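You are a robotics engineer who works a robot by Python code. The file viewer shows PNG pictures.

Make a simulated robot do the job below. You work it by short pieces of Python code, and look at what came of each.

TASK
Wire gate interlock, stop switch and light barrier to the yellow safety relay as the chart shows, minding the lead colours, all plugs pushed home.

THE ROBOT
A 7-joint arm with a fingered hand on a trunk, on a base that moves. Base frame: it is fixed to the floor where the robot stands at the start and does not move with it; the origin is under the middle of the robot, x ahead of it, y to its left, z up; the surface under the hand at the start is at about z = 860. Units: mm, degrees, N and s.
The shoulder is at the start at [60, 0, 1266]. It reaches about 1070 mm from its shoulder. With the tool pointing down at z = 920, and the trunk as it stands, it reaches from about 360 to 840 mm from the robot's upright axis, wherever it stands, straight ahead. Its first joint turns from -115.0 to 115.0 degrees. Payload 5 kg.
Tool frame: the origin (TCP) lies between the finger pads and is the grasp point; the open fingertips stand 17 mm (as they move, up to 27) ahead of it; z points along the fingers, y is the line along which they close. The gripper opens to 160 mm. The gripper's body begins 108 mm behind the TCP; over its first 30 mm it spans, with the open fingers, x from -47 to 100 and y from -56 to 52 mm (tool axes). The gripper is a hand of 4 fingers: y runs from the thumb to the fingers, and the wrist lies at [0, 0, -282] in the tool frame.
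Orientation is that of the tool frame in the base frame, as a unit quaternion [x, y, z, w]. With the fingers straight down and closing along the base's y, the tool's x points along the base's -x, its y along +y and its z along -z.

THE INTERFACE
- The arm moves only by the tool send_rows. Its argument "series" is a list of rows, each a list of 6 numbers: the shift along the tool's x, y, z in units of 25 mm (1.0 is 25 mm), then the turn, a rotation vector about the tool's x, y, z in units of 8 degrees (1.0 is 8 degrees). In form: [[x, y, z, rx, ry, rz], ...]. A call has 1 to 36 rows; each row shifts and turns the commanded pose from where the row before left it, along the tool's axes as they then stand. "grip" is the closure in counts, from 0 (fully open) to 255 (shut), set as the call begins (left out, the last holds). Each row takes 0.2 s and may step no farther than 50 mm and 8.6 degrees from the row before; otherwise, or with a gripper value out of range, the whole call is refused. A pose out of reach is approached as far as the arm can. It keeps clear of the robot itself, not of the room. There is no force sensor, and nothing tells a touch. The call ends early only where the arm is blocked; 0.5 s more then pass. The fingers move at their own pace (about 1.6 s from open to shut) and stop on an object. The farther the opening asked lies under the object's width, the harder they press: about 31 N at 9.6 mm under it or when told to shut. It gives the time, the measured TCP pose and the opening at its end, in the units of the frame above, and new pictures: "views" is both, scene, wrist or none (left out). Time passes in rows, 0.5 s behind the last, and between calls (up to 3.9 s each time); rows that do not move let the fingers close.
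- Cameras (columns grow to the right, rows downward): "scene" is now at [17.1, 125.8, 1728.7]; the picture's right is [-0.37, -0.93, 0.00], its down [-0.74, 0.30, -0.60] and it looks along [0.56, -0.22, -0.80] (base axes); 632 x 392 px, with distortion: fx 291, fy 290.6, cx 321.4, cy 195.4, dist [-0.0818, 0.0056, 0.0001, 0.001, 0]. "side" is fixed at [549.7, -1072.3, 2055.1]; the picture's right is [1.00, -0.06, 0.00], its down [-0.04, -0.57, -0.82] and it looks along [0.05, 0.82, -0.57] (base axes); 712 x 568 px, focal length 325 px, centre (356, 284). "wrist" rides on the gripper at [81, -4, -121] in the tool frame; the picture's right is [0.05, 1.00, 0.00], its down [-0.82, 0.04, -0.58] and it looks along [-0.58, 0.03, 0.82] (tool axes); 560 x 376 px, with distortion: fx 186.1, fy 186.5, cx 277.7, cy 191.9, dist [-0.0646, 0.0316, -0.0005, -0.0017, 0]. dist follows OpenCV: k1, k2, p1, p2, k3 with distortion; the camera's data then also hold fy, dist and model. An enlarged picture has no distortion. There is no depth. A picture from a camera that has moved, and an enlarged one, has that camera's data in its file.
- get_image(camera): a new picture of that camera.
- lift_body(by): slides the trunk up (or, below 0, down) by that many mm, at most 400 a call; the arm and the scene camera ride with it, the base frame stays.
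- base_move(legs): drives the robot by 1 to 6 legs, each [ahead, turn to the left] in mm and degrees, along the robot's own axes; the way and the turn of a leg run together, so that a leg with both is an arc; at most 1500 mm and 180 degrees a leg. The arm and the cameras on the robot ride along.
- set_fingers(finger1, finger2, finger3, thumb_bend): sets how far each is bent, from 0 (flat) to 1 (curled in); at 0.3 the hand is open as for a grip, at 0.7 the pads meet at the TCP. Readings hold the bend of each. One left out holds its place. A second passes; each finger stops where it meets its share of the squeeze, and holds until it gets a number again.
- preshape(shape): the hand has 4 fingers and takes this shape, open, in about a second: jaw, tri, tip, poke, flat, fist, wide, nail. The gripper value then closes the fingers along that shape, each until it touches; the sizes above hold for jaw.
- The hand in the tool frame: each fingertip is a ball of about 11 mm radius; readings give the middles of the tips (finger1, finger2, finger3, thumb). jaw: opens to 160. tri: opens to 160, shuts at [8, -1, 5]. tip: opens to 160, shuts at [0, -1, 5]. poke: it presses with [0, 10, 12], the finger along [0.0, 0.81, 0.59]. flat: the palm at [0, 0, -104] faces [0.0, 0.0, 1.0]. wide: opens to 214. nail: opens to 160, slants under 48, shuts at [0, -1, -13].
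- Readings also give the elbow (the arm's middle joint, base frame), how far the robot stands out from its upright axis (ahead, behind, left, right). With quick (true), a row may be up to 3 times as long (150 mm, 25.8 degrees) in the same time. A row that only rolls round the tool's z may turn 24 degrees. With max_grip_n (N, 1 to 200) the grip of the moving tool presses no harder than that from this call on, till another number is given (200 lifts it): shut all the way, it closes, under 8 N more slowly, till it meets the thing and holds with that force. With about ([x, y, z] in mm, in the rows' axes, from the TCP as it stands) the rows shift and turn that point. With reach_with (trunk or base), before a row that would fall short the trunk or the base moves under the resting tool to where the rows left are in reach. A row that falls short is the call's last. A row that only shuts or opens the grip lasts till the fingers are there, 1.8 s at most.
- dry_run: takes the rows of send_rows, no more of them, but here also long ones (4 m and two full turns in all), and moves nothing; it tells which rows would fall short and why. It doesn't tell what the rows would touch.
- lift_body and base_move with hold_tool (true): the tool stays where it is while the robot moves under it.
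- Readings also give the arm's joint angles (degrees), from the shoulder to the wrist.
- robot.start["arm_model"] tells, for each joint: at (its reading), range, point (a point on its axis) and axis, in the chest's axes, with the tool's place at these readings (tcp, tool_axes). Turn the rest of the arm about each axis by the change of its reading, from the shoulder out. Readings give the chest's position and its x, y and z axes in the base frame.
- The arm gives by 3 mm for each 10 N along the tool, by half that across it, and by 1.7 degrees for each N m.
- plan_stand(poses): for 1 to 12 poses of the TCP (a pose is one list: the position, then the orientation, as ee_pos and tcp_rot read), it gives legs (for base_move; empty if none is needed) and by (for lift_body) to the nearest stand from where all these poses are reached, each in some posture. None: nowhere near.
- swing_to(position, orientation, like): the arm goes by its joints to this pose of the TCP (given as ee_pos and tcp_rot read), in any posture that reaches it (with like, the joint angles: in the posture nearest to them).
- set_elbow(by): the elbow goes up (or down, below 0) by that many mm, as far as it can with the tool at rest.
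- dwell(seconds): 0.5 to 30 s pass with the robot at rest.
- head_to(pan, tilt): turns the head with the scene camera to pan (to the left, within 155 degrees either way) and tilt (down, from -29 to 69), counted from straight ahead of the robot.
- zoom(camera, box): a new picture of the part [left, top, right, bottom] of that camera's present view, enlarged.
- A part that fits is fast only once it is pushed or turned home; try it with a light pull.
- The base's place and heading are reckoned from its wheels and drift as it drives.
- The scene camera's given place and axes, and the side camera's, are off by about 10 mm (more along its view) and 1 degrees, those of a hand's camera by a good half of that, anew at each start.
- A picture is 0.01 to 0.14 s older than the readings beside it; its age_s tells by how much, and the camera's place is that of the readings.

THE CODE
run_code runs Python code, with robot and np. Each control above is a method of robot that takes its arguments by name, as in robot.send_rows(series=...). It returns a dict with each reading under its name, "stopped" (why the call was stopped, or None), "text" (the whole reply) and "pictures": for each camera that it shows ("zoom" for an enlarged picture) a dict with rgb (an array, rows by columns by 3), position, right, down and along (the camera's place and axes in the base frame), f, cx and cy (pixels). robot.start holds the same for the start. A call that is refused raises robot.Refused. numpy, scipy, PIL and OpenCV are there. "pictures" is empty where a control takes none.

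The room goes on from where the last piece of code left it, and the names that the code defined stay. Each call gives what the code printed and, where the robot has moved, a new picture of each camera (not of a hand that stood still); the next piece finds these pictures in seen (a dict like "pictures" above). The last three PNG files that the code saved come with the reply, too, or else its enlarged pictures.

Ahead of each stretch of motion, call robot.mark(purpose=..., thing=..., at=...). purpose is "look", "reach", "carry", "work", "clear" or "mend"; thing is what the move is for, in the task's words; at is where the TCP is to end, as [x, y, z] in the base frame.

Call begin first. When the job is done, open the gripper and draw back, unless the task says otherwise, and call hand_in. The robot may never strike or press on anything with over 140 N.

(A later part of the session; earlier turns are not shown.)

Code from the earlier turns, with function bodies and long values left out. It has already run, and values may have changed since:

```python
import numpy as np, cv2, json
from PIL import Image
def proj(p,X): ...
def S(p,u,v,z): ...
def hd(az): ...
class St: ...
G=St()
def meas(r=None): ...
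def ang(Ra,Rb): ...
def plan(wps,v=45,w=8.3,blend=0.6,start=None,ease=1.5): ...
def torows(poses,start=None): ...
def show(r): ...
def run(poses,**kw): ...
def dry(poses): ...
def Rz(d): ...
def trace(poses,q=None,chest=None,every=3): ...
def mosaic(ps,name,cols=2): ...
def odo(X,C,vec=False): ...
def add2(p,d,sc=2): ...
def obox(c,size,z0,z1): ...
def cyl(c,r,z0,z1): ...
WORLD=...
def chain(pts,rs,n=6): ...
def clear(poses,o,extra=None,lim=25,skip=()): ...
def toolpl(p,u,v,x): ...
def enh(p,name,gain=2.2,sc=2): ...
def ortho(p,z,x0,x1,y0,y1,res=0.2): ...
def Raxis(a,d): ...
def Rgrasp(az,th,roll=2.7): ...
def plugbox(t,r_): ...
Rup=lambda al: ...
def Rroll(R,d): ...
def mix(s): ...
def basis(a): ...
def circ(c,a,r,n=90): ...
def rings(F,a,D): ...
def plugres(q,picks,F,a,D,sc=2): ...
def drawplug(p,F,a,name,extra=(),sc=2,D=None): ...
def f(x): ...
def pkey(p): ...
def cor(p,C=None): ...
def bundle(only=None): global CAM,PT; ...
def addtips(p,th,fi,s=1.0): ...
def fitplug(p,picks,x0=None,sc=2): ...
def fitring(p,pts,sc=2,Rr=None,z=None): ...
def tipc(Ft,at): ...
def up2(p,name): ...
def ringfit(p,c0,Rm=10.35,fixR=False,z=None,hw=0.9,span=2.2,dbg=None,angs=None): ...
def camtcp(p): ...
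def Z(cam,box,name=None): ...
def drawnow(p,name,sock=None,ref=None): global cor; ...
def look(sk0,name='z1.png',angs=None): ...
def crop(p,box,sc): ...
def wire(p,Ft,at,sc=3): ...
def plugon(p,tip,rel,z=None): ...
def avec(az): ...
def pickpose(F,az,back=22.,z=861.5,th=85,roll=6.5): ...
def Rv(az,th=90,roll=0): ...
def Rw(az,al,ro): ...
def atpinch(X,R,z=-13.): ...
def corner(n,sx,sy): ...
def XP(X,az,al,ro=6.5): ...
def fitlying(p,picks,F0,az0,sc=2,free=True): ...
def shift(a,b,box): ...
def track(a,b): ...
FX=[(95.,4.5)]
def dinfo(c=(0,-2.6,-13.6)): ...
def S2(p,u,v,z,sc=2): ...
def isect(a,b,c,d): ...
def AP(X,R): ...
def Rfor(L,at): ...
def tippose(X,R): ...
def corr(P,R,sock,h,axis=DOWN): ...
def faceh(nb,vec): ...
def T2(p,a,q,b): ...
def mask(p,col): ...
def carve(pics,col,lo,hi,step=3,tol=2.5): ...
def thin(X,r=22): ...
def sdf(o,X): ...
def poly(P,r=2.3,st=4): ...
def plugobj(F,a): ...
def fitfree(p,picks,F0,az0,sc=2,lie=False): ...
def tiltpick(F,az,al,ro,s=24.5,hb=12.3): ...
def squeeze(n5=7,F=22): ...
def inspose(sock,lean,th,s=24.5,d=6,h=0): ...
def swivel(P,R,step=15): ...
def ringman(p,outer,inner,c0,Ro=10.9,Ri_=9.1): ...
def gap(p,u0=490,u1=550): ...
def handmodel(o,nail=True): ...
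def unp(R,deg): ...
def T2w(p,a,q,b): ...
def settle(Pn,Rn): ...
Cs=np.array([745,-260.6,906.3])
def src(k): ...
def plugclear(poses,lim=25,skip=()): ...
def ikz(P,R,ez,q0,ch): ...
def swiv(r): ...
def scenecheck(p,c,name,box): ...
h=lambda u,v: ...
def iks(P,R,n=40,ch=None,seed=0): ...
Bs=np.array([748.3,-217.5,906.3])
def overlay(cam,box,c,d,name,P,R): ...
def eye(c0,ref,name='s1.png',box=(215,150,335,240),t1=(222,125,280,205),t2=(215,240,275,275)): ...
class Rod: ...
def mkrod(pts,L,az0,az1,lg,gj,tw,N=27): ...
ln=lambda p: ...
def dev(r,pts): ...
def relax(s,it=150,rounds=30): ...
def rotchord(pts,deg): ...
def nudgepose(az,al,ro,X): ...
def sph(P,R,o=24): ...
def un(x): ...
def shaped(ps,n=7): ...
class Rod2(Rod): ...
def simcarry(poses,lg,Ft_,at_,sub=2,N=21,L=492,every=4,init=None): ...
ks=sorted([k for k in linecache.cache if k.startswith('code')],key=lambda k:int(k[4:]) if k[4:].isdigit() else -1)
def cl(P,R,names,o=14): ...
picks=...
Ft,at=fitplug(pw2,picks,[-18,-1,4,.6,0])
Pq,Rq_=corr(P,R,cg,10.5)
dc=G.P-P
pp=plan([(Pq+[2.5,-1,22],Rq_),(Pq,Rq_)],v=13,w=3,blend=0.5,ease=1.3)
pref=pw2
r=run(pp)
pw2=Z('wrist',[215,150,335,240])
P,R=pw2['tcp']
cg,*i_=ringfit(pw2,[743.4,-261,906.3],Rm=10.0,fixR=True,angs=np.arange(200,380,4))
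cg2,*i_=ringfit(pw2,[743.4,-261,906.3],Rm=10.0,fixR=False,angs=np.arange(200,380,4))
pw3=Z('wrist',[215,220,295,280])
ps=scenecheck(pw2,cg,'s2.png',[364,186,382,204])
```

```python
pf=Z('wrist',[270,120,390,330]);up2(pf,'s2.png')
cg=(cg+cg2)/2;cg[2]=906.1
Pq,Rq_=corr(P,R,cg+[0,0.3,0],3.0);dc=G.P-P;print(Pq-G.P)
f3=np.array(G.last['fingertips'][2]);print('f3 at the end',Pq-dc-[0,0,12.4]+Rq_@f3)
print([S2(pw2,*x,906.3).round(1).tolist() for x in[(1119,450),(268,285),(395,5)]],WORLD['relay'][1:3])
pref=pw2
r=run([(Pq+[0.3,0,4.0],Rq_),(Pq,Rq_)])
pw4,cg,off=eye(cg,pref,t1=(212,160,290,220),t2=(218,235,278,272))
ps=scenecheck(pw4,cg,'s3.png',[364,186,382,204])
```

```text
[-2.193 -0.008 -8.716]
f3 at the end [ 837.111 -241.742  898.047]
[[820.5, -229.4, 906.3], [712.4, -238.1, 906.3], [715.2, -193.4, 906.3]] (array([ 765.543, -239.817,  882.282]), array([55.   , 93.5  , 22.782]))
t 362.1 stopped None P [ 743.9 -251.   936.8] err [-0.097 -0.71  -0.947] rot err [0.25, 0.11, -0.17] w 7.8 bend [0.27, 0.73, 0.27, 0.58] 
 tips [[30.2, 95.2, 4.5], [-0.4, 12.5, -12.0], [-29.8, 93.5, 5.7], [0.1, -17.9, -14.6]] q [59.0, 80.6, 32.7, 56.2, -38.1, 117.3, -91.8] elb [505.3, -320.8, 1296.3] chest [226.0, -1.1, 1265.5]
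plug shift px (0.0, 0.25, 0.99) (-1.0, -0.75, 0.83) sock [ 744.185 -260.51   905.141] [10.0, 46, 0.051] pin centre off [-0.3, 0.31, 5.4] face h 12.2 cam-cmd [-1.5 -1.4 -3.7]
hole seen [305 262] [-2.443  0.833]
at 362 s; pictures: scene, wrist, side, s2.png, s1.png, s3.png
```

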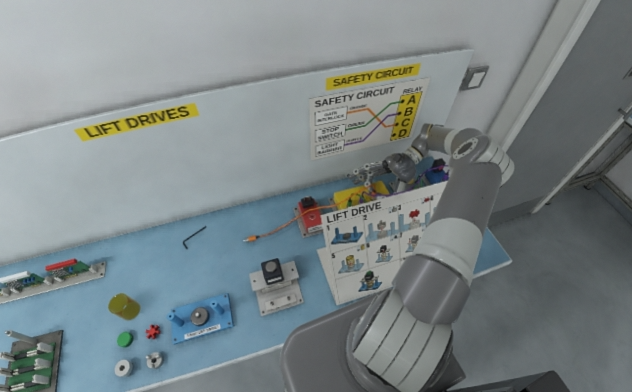

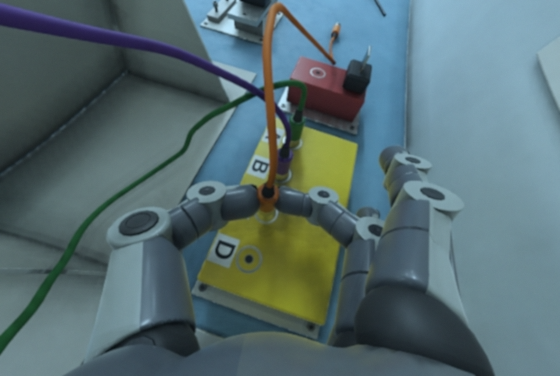

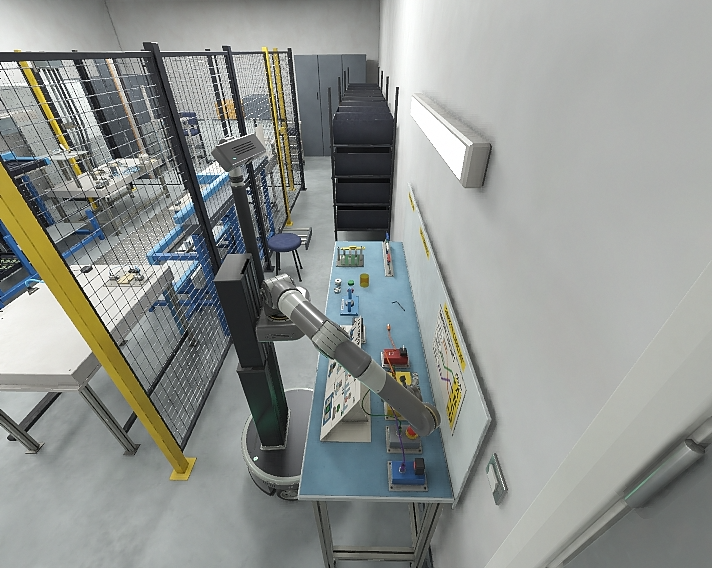

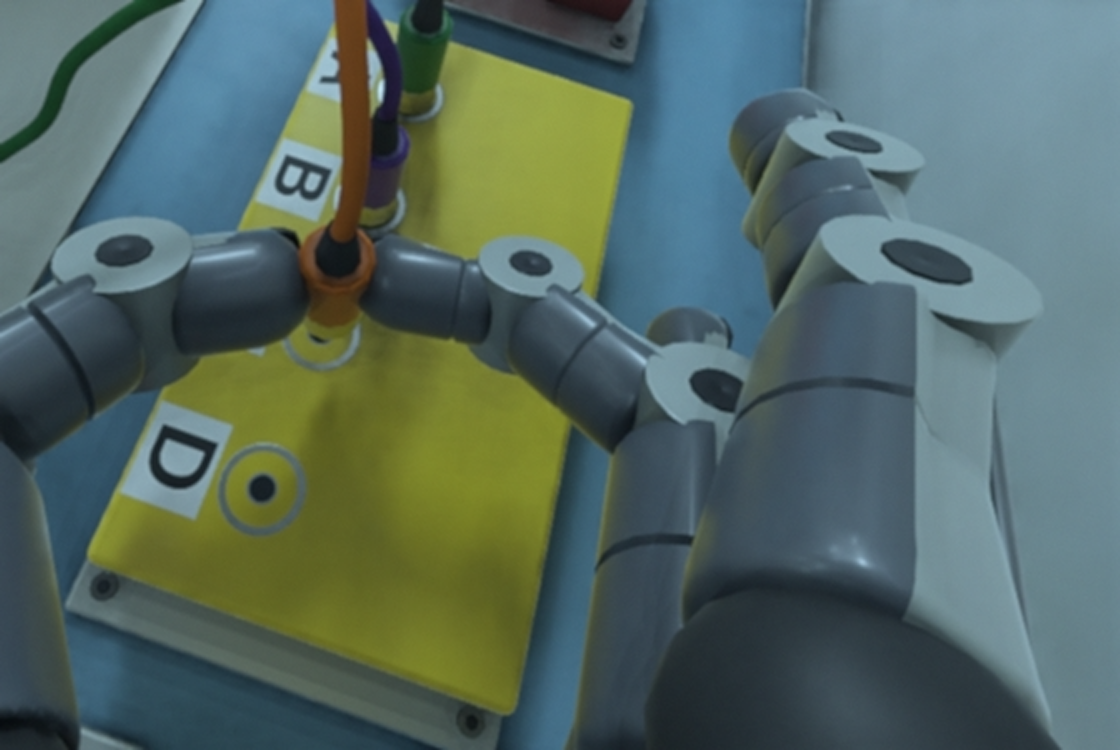

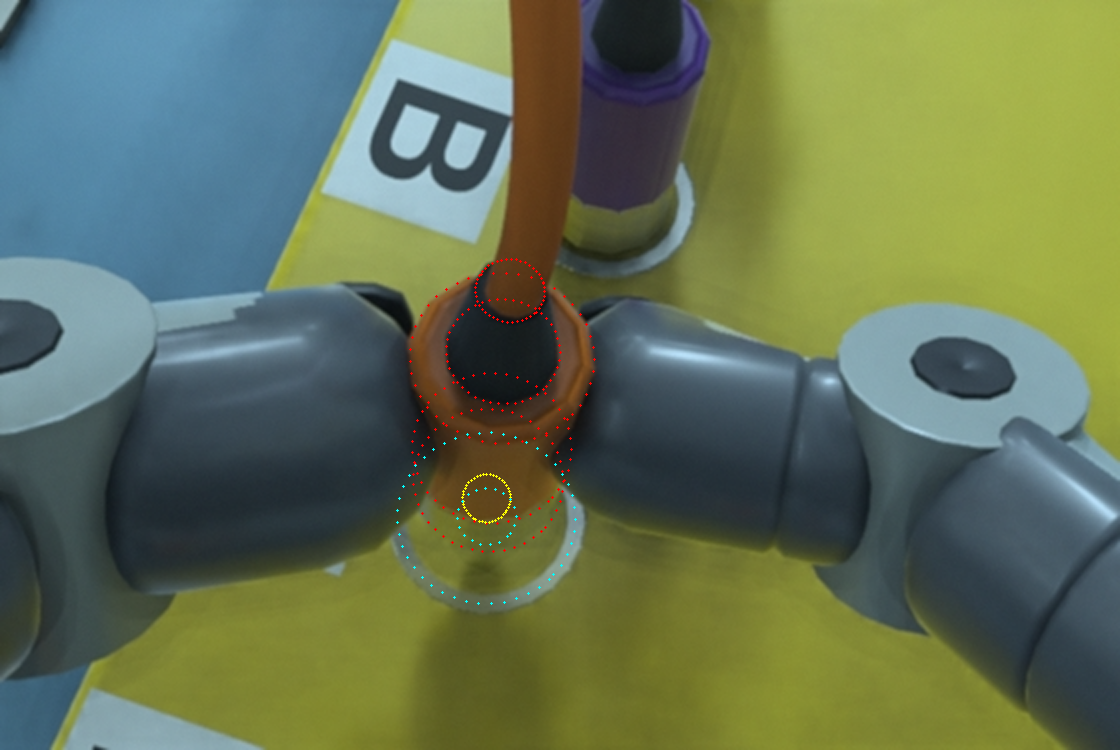

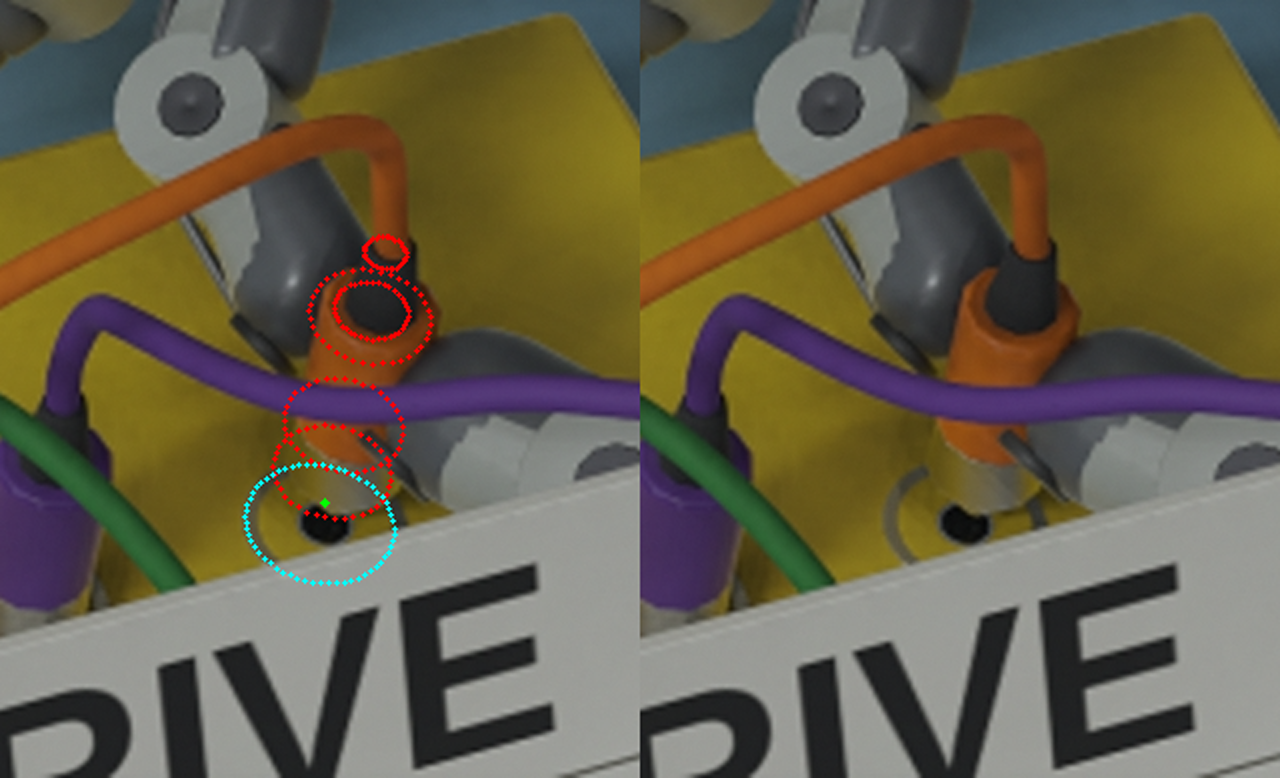

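```python
robot.mark(purpose='work',thing='orange plug into relay socket C',at=[float(a) for a in G.P-[0,0,13]])
P0=G.P+np.array([0.1,-0.1,0])
r=run([(P0-[0,0,z],G.R) for z in (2.0,4.2,6.4,8.6)])
pw4,cg,off=eye(cg,pref,t1=(212,160,290,220),t2=(218,235,278,272))
pz0=Z('wrist',[245,195,290,230]);up2(pz0,'s2.png')
ps=Z('scene',[364,188,382,204],'s3.png')
```

```text
t 363.1 stopped None P [ 743.3 -250.8  928.9] err [-0.797 -0.41  -0.247] rot err [0.25, 0.11, -0.17] w 7.8 bend [0.27, 0.73, 0.27, 0.58] 
 tips [[30.2, 95.2, 4.5], [-0.4, 12.5, -12.0], [-29.8, 93.5, 5.7], [0.1, -17.9, -14.6]] q [58.9, 81.2, 32.6, 55.9, -38.0, 116.8, -91.7] elb [502.2, -321.5, 1293.9] chest [226.0, -1.1, 1265.6]
plug shift px (-0.25, -1.0, 0.99) (-4.25, -3.75, 0.72) sock [ 744.09  -259.939  904.754] [10.0, 39, 0.047] pin centre off [-0.1, 1.26, -0.74] face h 6.0 cam-cmd [-1.5  0.2 -1.6]
at 363 s; pictures: scene, wrist, side, s1.png, s2.png, s3.png
```

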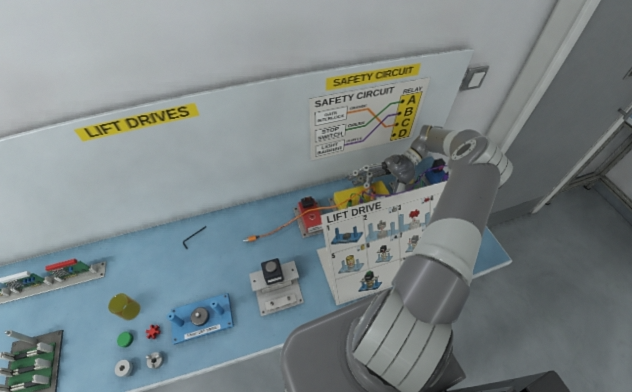

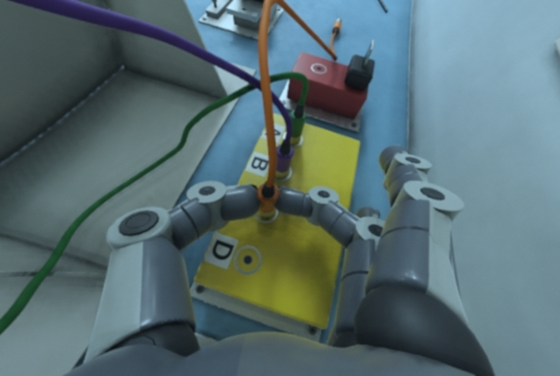

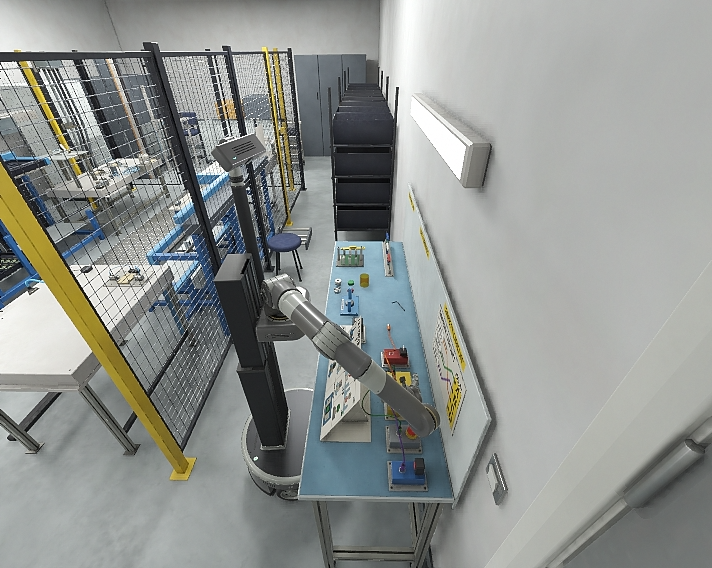

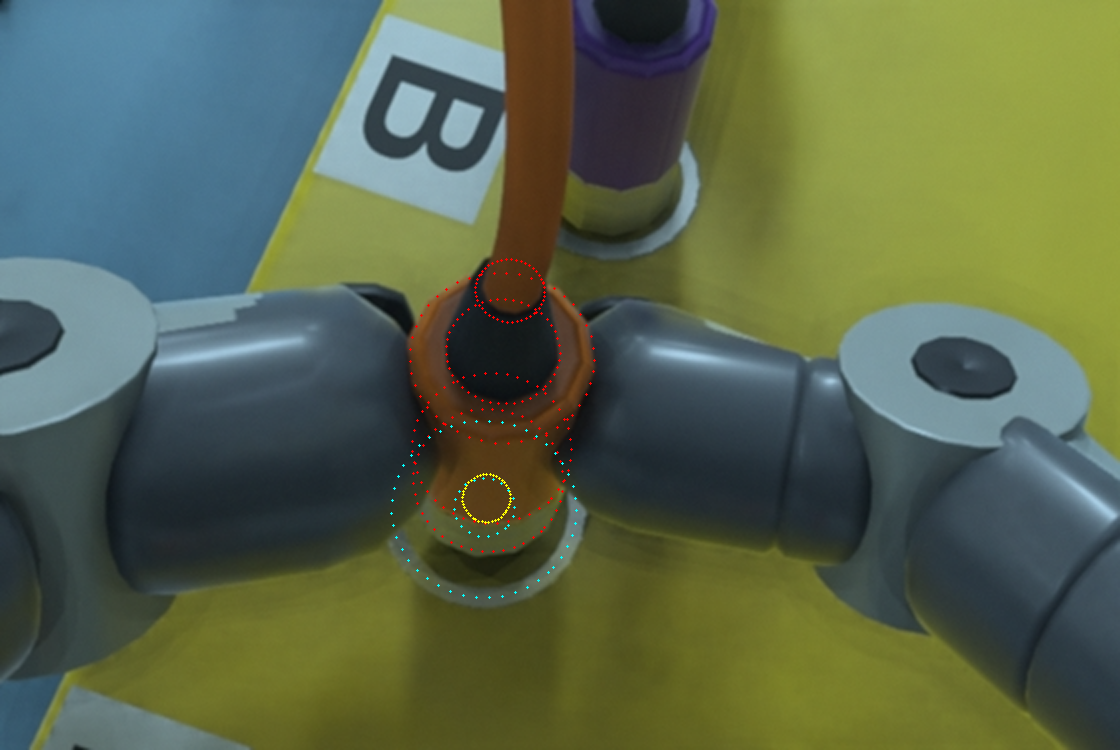

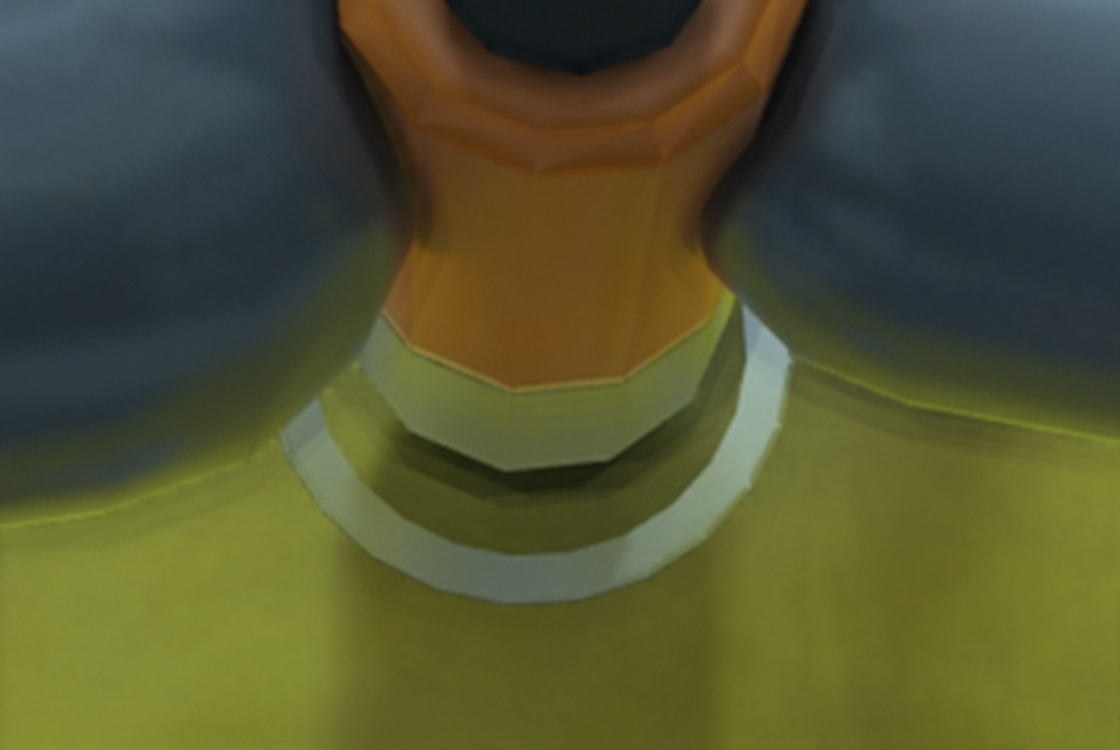

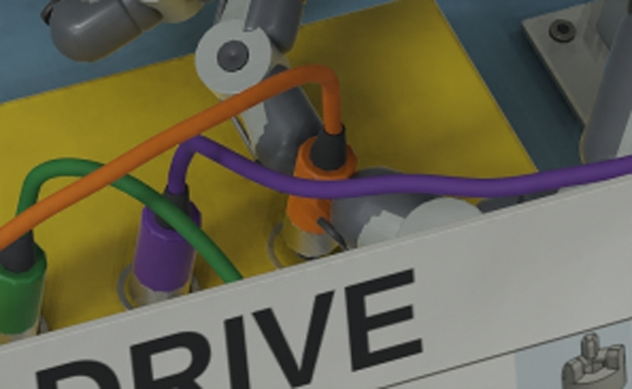

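```python
P0=G.P.copy();Lc=hd(-73)
r=run([(P0+Lc*min(0.4+0.1*z,1.3)-[0,0,z],G.R) for z in (1.5,3.5,5.5,7.5,9.3,10.8,12.0)],max_grip_n=30)
pw4,cg,off=eye(cg,pref,t1=(212,160,290,220),t2=(218,235,278,272))
pz1=Z('wrist',[245,195,290,230]);up2(pz1,'s2.png');print(gap(pz0,510,580),gap(pz1,510,580));print('cam-cmd',pz1['tcp'][0]-G.P)
ps=Z('scene',[364,188,382,204],'s3.png');swiv(r)
```

```text
t 364.8 stopped None P [ 743.8 -251.2  920.5] err [-0.603  0.454  3.353] rot err [0.33, 0.04, -0.21] w 7.2 bend [0.27, 0.73, 0.27, 0.88] 
 tips [[30.2, 95.2, 4.5], [0.3, 13.6, -11.7], [-29.8, 93.5, 5.7], [0.5, -16.4, -14.7]] q [58.5, 82.4, 32.3, 54.6, -38.1, 117.0, -92.2] elb [507.0, -319.8, 1284.5] chest [224.1, 0.5, 1265.5]
plug shift px (1.25, 0.5, 0.99) (-4.75, -8.25, 0.64) sock [ 743.901 -260.938  902.796] [10.0, 20, 0.059] pin centre off [-0.23, 0.28, -7.08] face h -0.3 cam-cmd [-2.1 -0.5  2.1]
[(383, 2.9), (390, -1.3), (467, -7.6), (492, 2.2), (554, 5.7), (601, -5.0)] [(381, 2.8), (387, -1.2), (460, -4.7), (479, 1.5), (491, 7.5), (541, -5.6)]
cam-cmd [-2.126 -0.527  2.089]
elbow [507.0, -319.8, 1284.5] forearm axis-card 85 (radius 45)
at 365 s; pictures: scene, wrist, side, s1.png, s2.png, s3.png
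```

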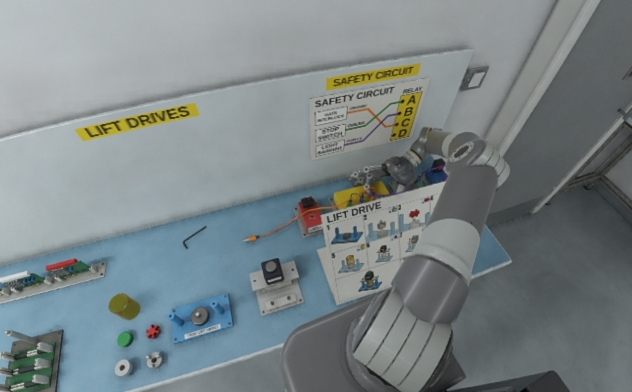

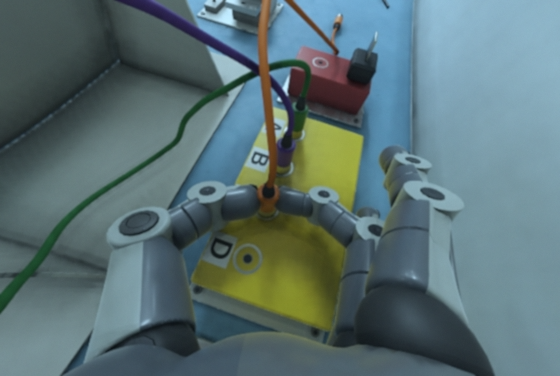

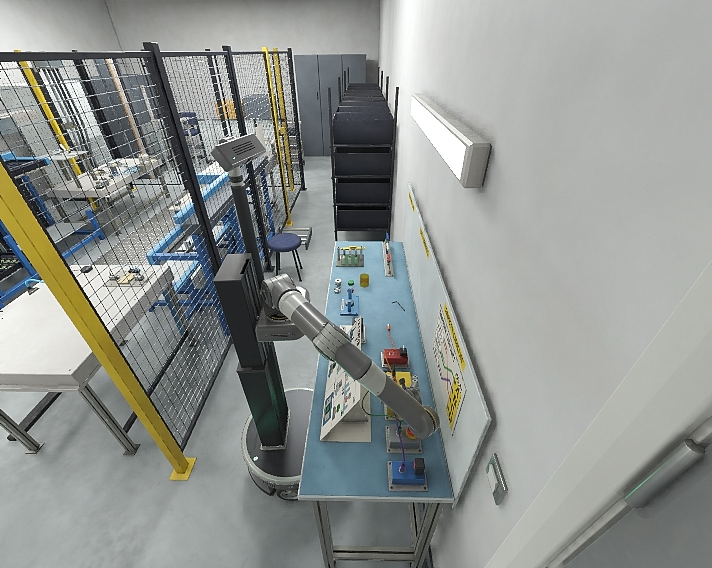

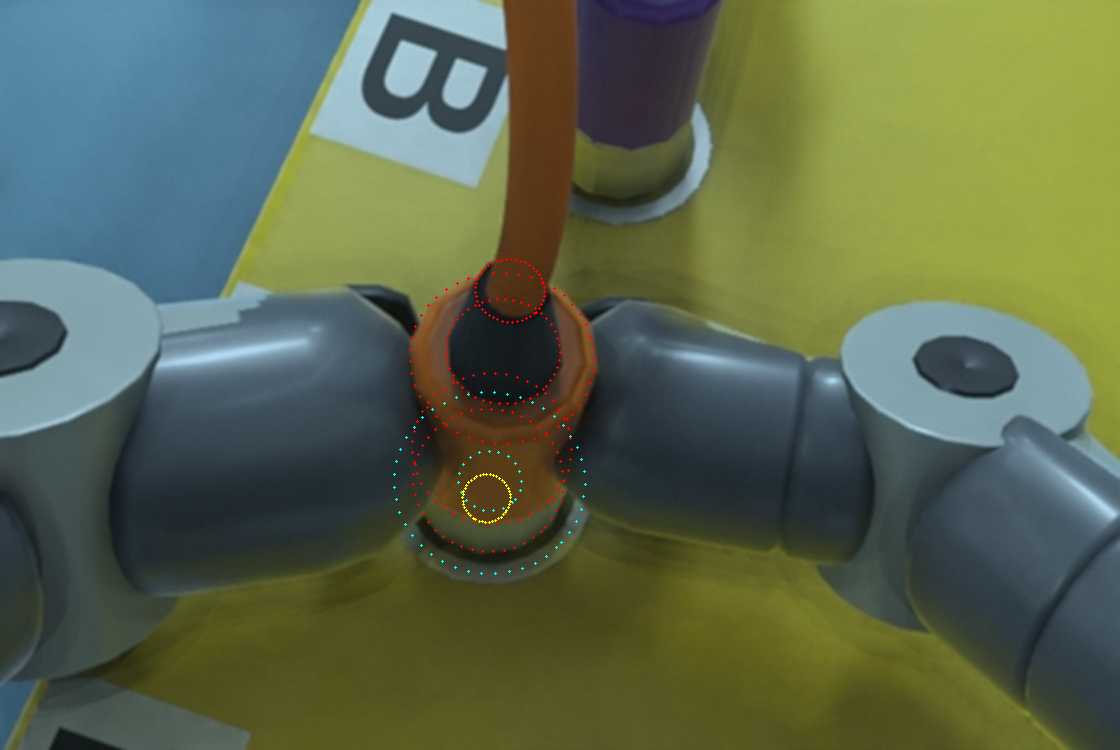

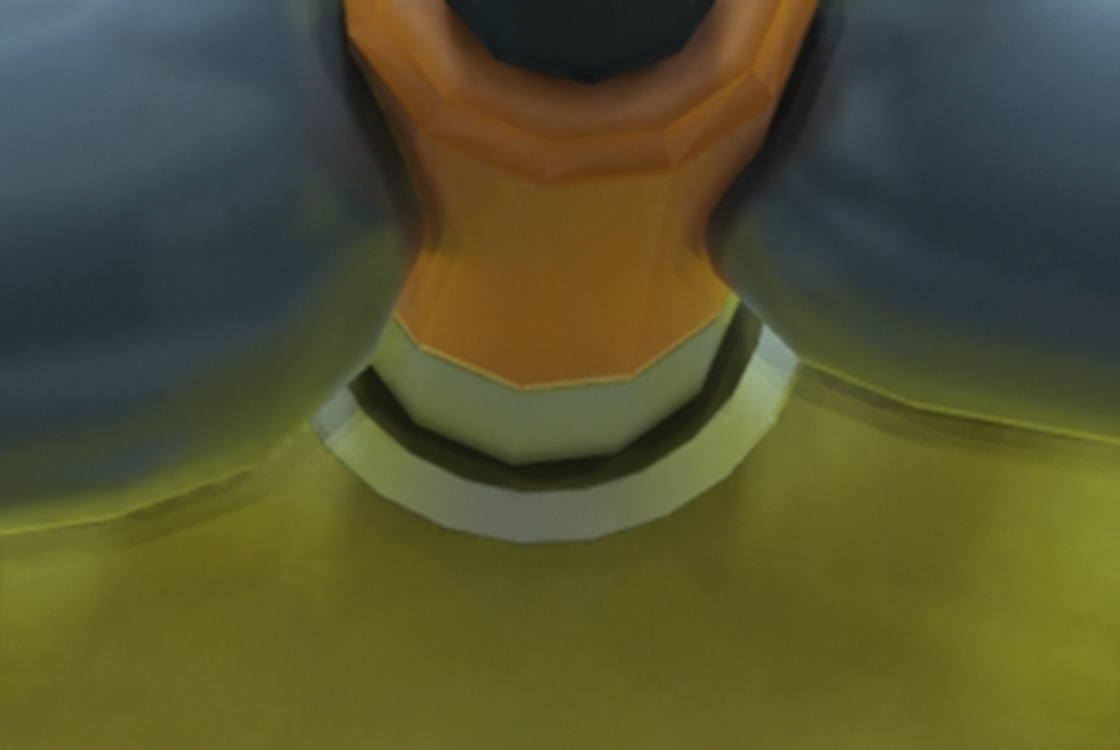

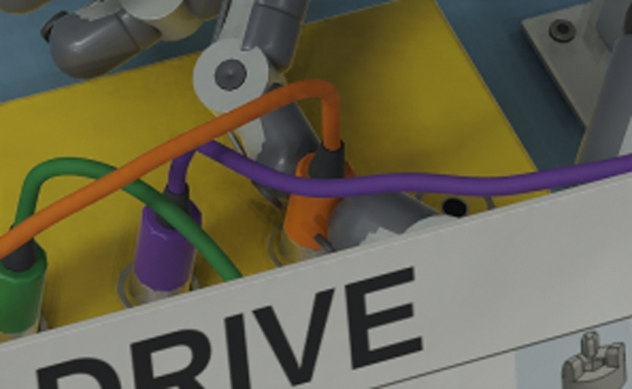

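```python
r=run([(G.P-[0,0,z],G.R) for z in (1.3,2.4)])
pz2=Z('wrist',[245,195,290,230]);print(gap(pz2,510,580));print('cam-cmd',pz2['tcp'][0]-G.P)
ez=meas(r)[0][2]-G.P[2];print(ez)
Ph=G.P.copy();up=ez+0.8+2.0
r=run([(Ph+[0,0,up/2],G.R),(Ph+[0,0,up],G.R)])
pz3=Z('wrist',[245,195,290,230]);print(gap(pz3,510,580));print('cam-cmd',pz3['tcp'][0]-G.P)
Image.fromarray(np.hstack([pz2['rgb'],pz3['rgb']])).save('s1.png')
ps=Z('scene',[220,170,400,270]);up2(ps,'s2.png')
pwc=Z('wrist',[260,0,400,100]);up2(pwc,'s3.png')
```

```text
t 365.5 stopped None P [ 743.9 -251.2  920.3] err [-0.503  0.454  5.553] rot err [0.34, -0.02, -0.43] w 7.2 bend [0.27, 0.73, 0.27, 0.88] 
 tips [[30.2, 95.2, 4.5], [0.8, 12.8, -11.5], [-29.8, 93.5, 5.7], [0.3, -17.8, -15.2]] q [58.4, 82.6, 32.2, 54.2, -38.2, 117.2, -92.3] elb [506.7, -321.9, 1279.0] chest [224.9, 0.6, 1265.5]
[(378, 2.8), (391, 1.3), (457, -4.9), (477, 1.7), (488, 8.0), (537, -5.6)]
cam-cmd [-1.949 -0.616  4.296]
5.552618007763954
t 366.3 stopped None P [ 743.9 -251.4  920.8] err [-0.503  0.254 -2.3  ] rot err [0.24, 0.17, 0.05] w 7.4 bend [0.27, 0.73, 0.27, 0.58] 
 tips [[30.2, 95.2, 4.5], [0.8, 12.8, -11.5], [-29.8, 93.5, 5.7], [0.3, -17.8, -15.2]] q [58.5, 82.2, 32.2, 54.9, -38.1, 116.9, -92.3] elb [507.2, -319.9, 1283.6] chest [226.3, -0.6, 1265.3]
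[(379, 2.8), (385, -1.4), (391, 1.5), (457, -5.0), (477, 1.7), (488, 8.2), (537, -5.5)]
cam-cmd [-1.71  -0.42  -4.094]
at 366 s; pictures: scene, wrist, side, s1.png, s2.png, s3.png
```

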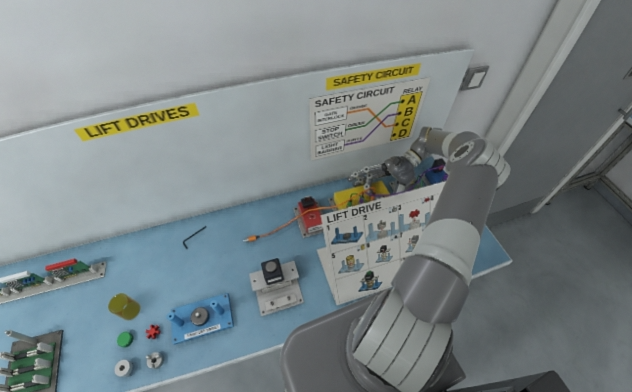

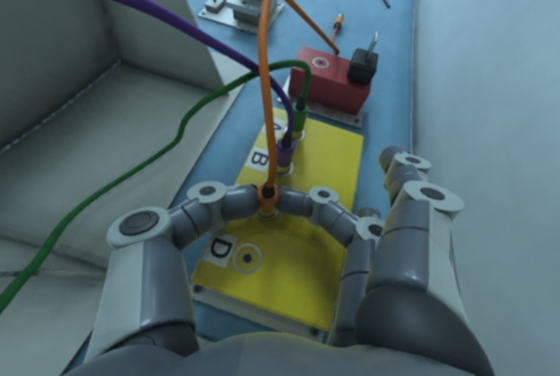

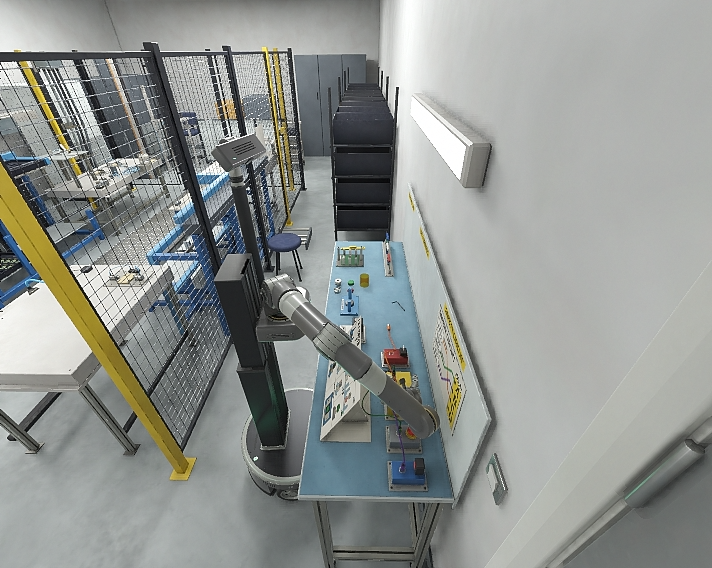

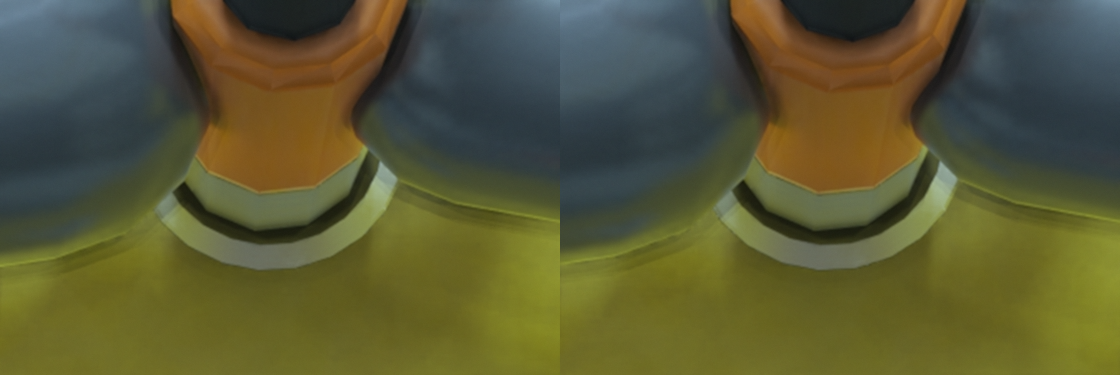

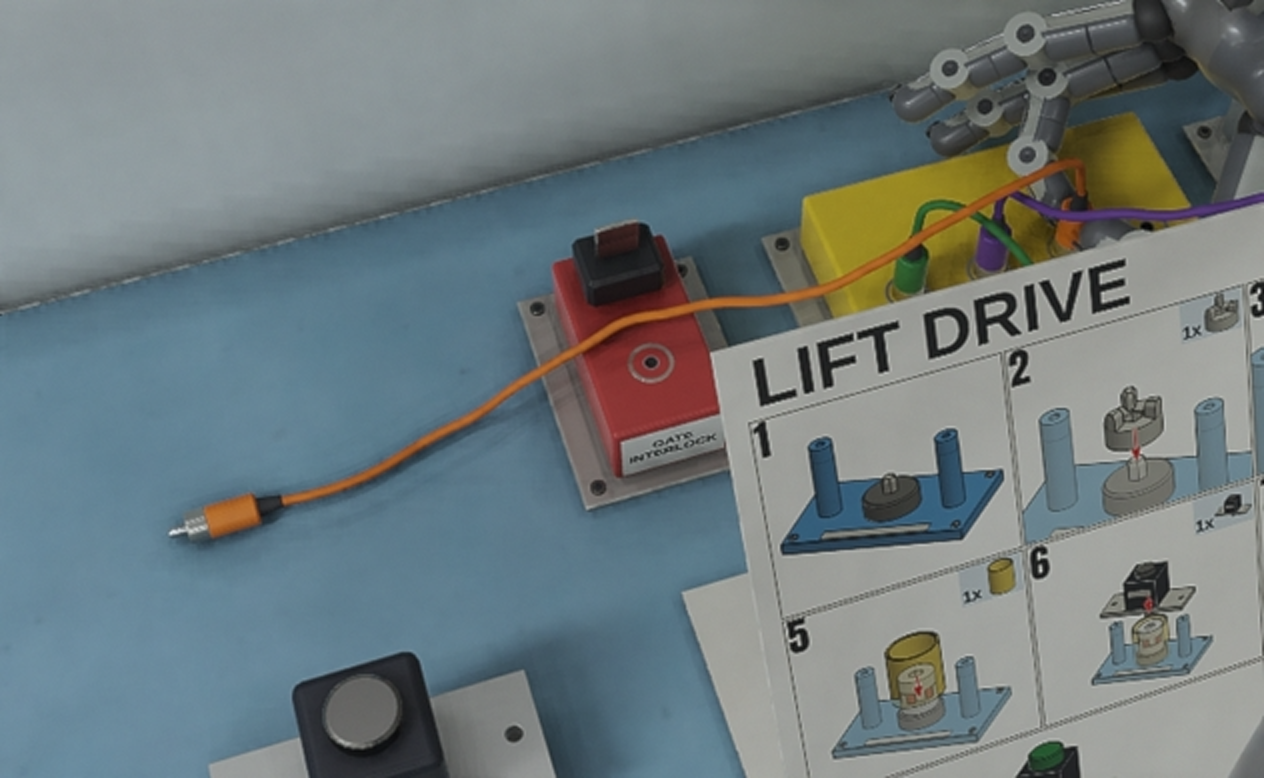

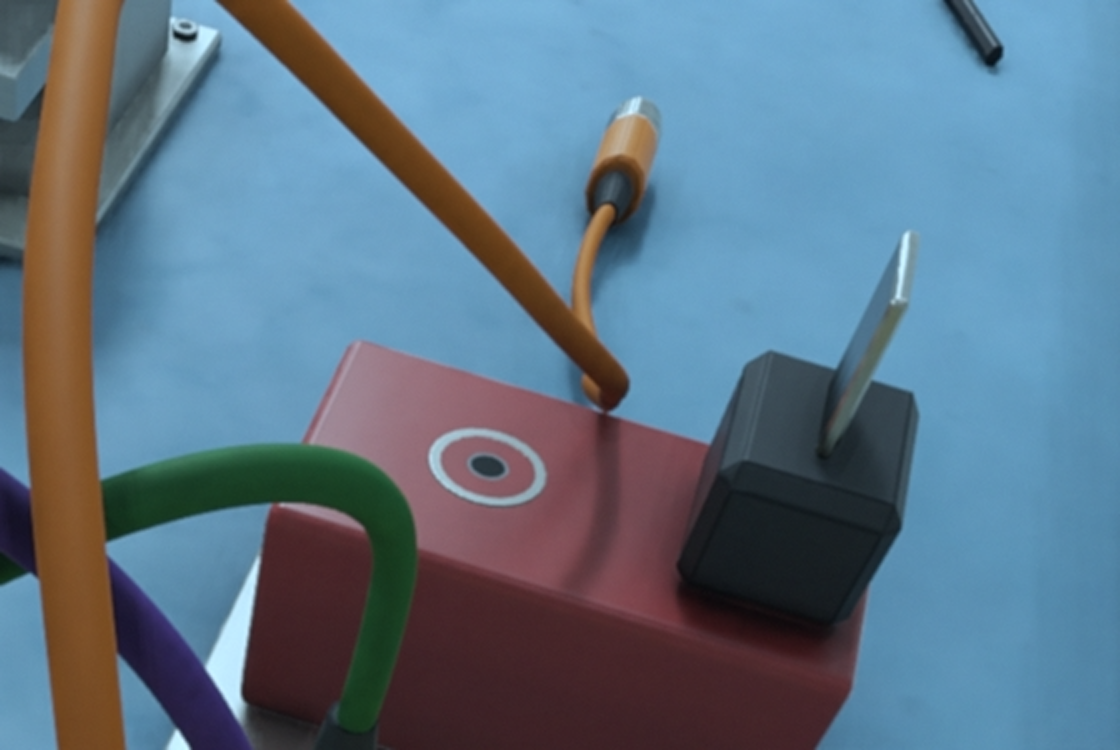

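```python
ps2=Z('scene',[238,230,268,248]);up2(ps2,'s1.png')
for nm,uv in dict(pin=(170,535),face=(190,529),junc=(208,523),rear=(256,508),rel=(282,501)).items(): print(nm,S(ps,*h(*uv),867.5).round(1))
print('wrist',S2(pwc,640,108,867.5),S2(pwc,614,187,867.5))
print('red',ringfit(pwc,[761,-38.3,905.5],Rm=10.0,fixR=True))
pd=Z('side',[355,315,435,445],'s2.png')
X=carve([pd,ps],'orange',(680,-280,858),(820,220,1060),step=3,tol=1.2);print(thin(X[np.argsort(X[:,1])],22).round(0).tolist())
print({k:(WORLD[k][1].round(0).tolist(),np.round(WORLD[k][2],0).tolist()) for k in('motor','flange','mplate','redbox','key','keyblock')})
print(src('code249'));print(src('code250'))
```

```text
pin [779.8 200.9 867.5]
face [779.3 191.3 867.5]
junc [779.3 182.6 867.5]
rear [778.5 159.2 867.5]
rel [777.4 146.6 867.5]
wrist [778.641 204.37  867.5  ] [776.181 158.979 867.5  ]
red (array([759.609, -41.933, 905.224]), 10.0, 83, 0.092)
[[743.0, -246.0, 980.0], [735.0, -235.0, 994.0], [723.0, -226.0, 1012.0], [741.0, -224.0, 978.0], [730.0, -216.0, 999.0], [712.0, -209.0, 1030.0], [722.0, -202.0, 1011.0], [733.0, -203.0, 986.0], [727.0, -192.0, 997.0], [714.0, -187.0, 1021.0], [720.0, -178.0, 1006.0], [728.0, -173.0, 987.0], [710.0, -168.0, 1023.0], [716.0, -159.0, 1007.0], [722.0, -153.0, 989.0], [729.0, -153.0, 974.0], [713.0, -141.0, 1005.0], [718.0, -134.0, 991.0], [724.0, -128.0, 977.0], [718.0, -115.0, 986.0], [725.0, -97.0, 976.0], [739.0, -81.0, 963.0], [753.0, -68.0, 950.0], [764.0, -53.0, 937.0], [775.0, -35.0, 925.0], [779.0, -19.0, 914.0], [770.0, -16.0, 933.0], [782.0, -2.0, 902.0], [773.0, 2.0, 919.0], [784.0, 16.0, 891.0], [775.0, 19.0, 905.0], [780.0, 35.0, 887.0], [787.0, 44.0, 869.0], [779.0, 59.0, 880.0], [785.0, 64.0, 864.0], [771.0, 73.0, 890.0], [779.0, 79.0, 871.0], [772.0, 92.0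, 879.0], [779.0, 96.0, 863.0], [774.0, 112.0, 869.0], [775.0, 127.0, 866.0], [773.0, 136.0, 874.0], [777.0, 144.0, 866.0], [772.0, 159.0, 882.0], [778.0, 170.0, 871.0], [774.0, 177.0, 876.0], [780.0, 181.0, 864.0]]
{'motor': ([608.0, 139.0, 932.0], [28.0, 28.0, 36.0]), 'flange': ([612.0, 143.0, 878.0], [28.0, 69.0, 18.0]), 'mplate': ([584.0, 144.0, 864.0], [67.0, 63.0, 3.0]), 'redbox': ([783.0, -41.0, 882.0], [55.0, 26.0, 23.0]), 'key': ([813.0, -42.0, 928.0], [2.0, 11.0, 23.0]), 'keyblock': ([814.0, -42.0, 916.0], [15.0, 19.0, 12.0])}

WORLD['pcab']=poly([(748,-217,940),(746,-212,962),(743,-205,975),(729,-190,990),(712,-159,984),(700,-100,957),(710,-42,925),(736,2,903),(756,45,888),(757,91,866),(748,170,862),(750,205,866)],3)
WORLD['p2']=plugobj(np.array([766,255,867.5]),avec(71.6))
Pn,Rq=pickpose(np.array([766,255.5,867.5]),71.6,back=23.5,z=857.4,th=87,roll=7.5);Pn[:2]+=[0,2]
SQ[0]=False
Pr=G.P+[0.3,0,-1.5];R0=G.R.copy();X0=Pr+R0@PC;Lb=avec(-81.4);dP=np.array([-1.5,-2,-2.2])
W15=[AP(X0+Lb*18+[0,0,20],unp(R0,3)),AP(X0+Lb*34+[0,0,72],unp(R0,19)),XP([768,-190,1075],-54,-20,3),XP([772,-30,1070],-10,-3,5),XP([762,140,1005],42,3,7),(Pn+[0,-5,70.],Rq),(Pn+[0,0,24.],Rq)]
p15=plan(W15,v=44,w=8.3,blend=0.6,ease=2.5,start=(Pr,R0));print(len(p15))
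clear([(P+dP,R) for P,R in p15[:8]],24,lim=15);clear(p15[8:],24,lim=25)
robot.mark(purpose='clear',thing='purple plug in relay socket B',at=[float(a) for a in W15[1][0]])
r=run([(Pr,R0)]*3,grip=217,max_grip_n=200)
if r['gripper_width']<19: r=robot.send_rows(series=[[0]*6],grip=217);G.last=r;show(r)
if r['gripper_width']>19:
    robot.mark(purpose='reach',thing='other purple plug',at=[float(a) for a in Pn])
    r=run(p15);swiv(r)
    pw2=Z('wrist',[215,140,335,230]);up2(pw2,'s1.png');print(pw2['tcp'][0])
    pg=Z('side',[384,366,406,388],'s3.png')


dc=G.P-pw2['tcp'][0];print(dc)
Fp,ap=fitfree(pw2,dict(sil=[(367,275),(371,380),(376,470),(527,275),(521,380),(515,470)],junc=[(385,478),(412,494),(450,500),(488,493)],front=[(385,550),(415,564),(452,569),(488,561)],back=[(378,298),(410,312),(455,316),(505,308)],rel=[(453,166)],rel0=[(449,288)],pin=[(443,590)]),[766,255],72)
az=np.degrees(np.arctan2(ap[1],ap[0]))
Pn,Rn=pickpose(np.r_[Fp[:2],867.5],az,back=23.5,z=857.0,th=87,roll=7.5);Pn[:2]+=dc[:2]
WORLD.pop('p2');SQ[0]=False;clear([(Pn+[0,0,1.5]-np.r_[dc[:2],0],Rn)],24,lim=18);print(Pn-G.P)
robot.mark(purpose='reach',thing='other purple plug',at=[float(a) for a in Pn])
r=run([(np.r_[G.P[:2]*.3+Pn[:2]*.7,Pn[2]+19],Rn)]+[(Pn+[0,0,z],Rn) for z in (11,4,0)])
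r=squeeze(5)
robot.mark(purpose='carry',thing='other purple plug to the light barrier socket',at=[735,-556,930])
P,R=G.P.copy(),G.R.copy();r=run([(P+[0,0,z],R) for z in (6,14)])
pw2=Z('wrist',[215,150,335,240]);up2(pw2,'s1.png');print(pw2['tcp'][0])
at 366 s; pictures: s1.png, s2.png
```

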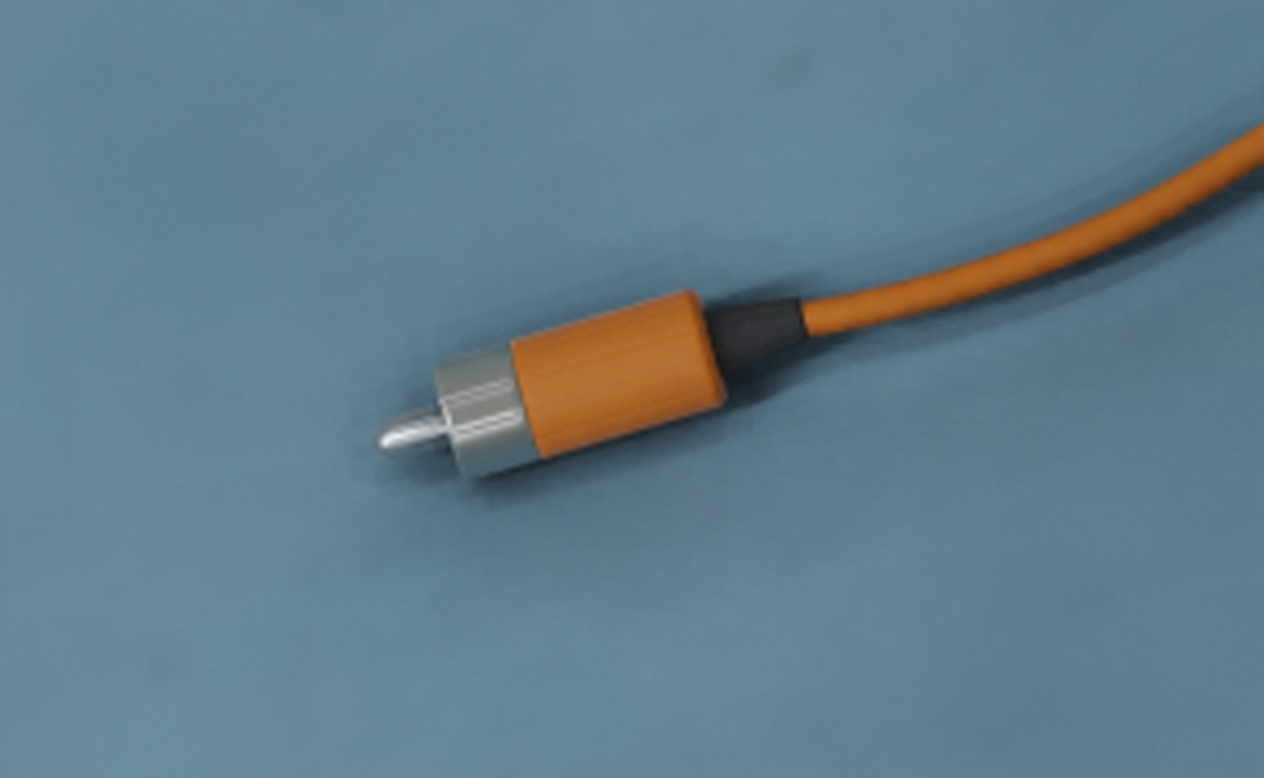

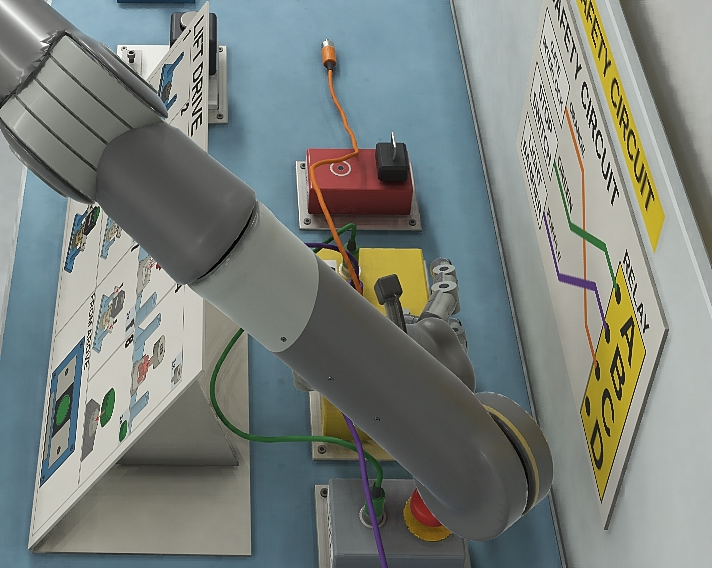

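```python
pm=Z('scene',[244,254,308,318]);up2(pm,'s1.png')
pmw=Z('wrist',[190,0,290,70]);up2(pmw,'s2.png')
pms=Z('side',[335,318,380,350]);up2(pms,'s3.png')
print(WORLD['flange'],WORLD['motor'])
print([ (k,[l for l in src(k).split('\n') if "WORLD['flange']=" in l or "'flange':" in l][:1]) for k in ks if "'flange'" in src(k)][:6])
```

```text
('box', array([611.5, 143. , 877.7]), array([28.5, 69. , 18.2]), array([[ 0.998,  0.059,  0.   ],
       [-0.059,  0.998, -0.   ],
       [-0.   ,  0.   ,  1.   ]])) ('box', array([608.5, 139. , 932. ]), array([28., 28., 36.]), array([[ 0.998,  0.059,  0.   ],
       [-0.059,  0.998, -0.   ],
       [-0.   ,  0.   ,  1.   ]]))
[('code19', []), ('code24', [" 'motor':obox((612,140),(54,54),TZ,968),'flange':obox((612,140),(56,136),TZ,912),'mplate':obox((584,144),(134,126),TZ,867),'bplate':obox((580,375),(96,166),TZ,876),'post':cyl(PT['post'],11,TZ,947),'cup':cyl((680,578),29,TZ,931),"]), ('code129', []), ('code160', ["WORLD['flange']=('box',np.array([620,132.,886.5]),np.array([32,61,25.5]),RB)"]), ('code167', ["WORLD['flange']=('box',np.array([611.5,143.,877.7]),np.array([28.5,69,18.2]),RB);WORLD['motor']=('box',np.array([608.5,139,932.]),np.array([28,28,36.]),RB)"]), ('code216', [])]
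at 366 s; pictures: s1.png, s2.png, s3.png
```

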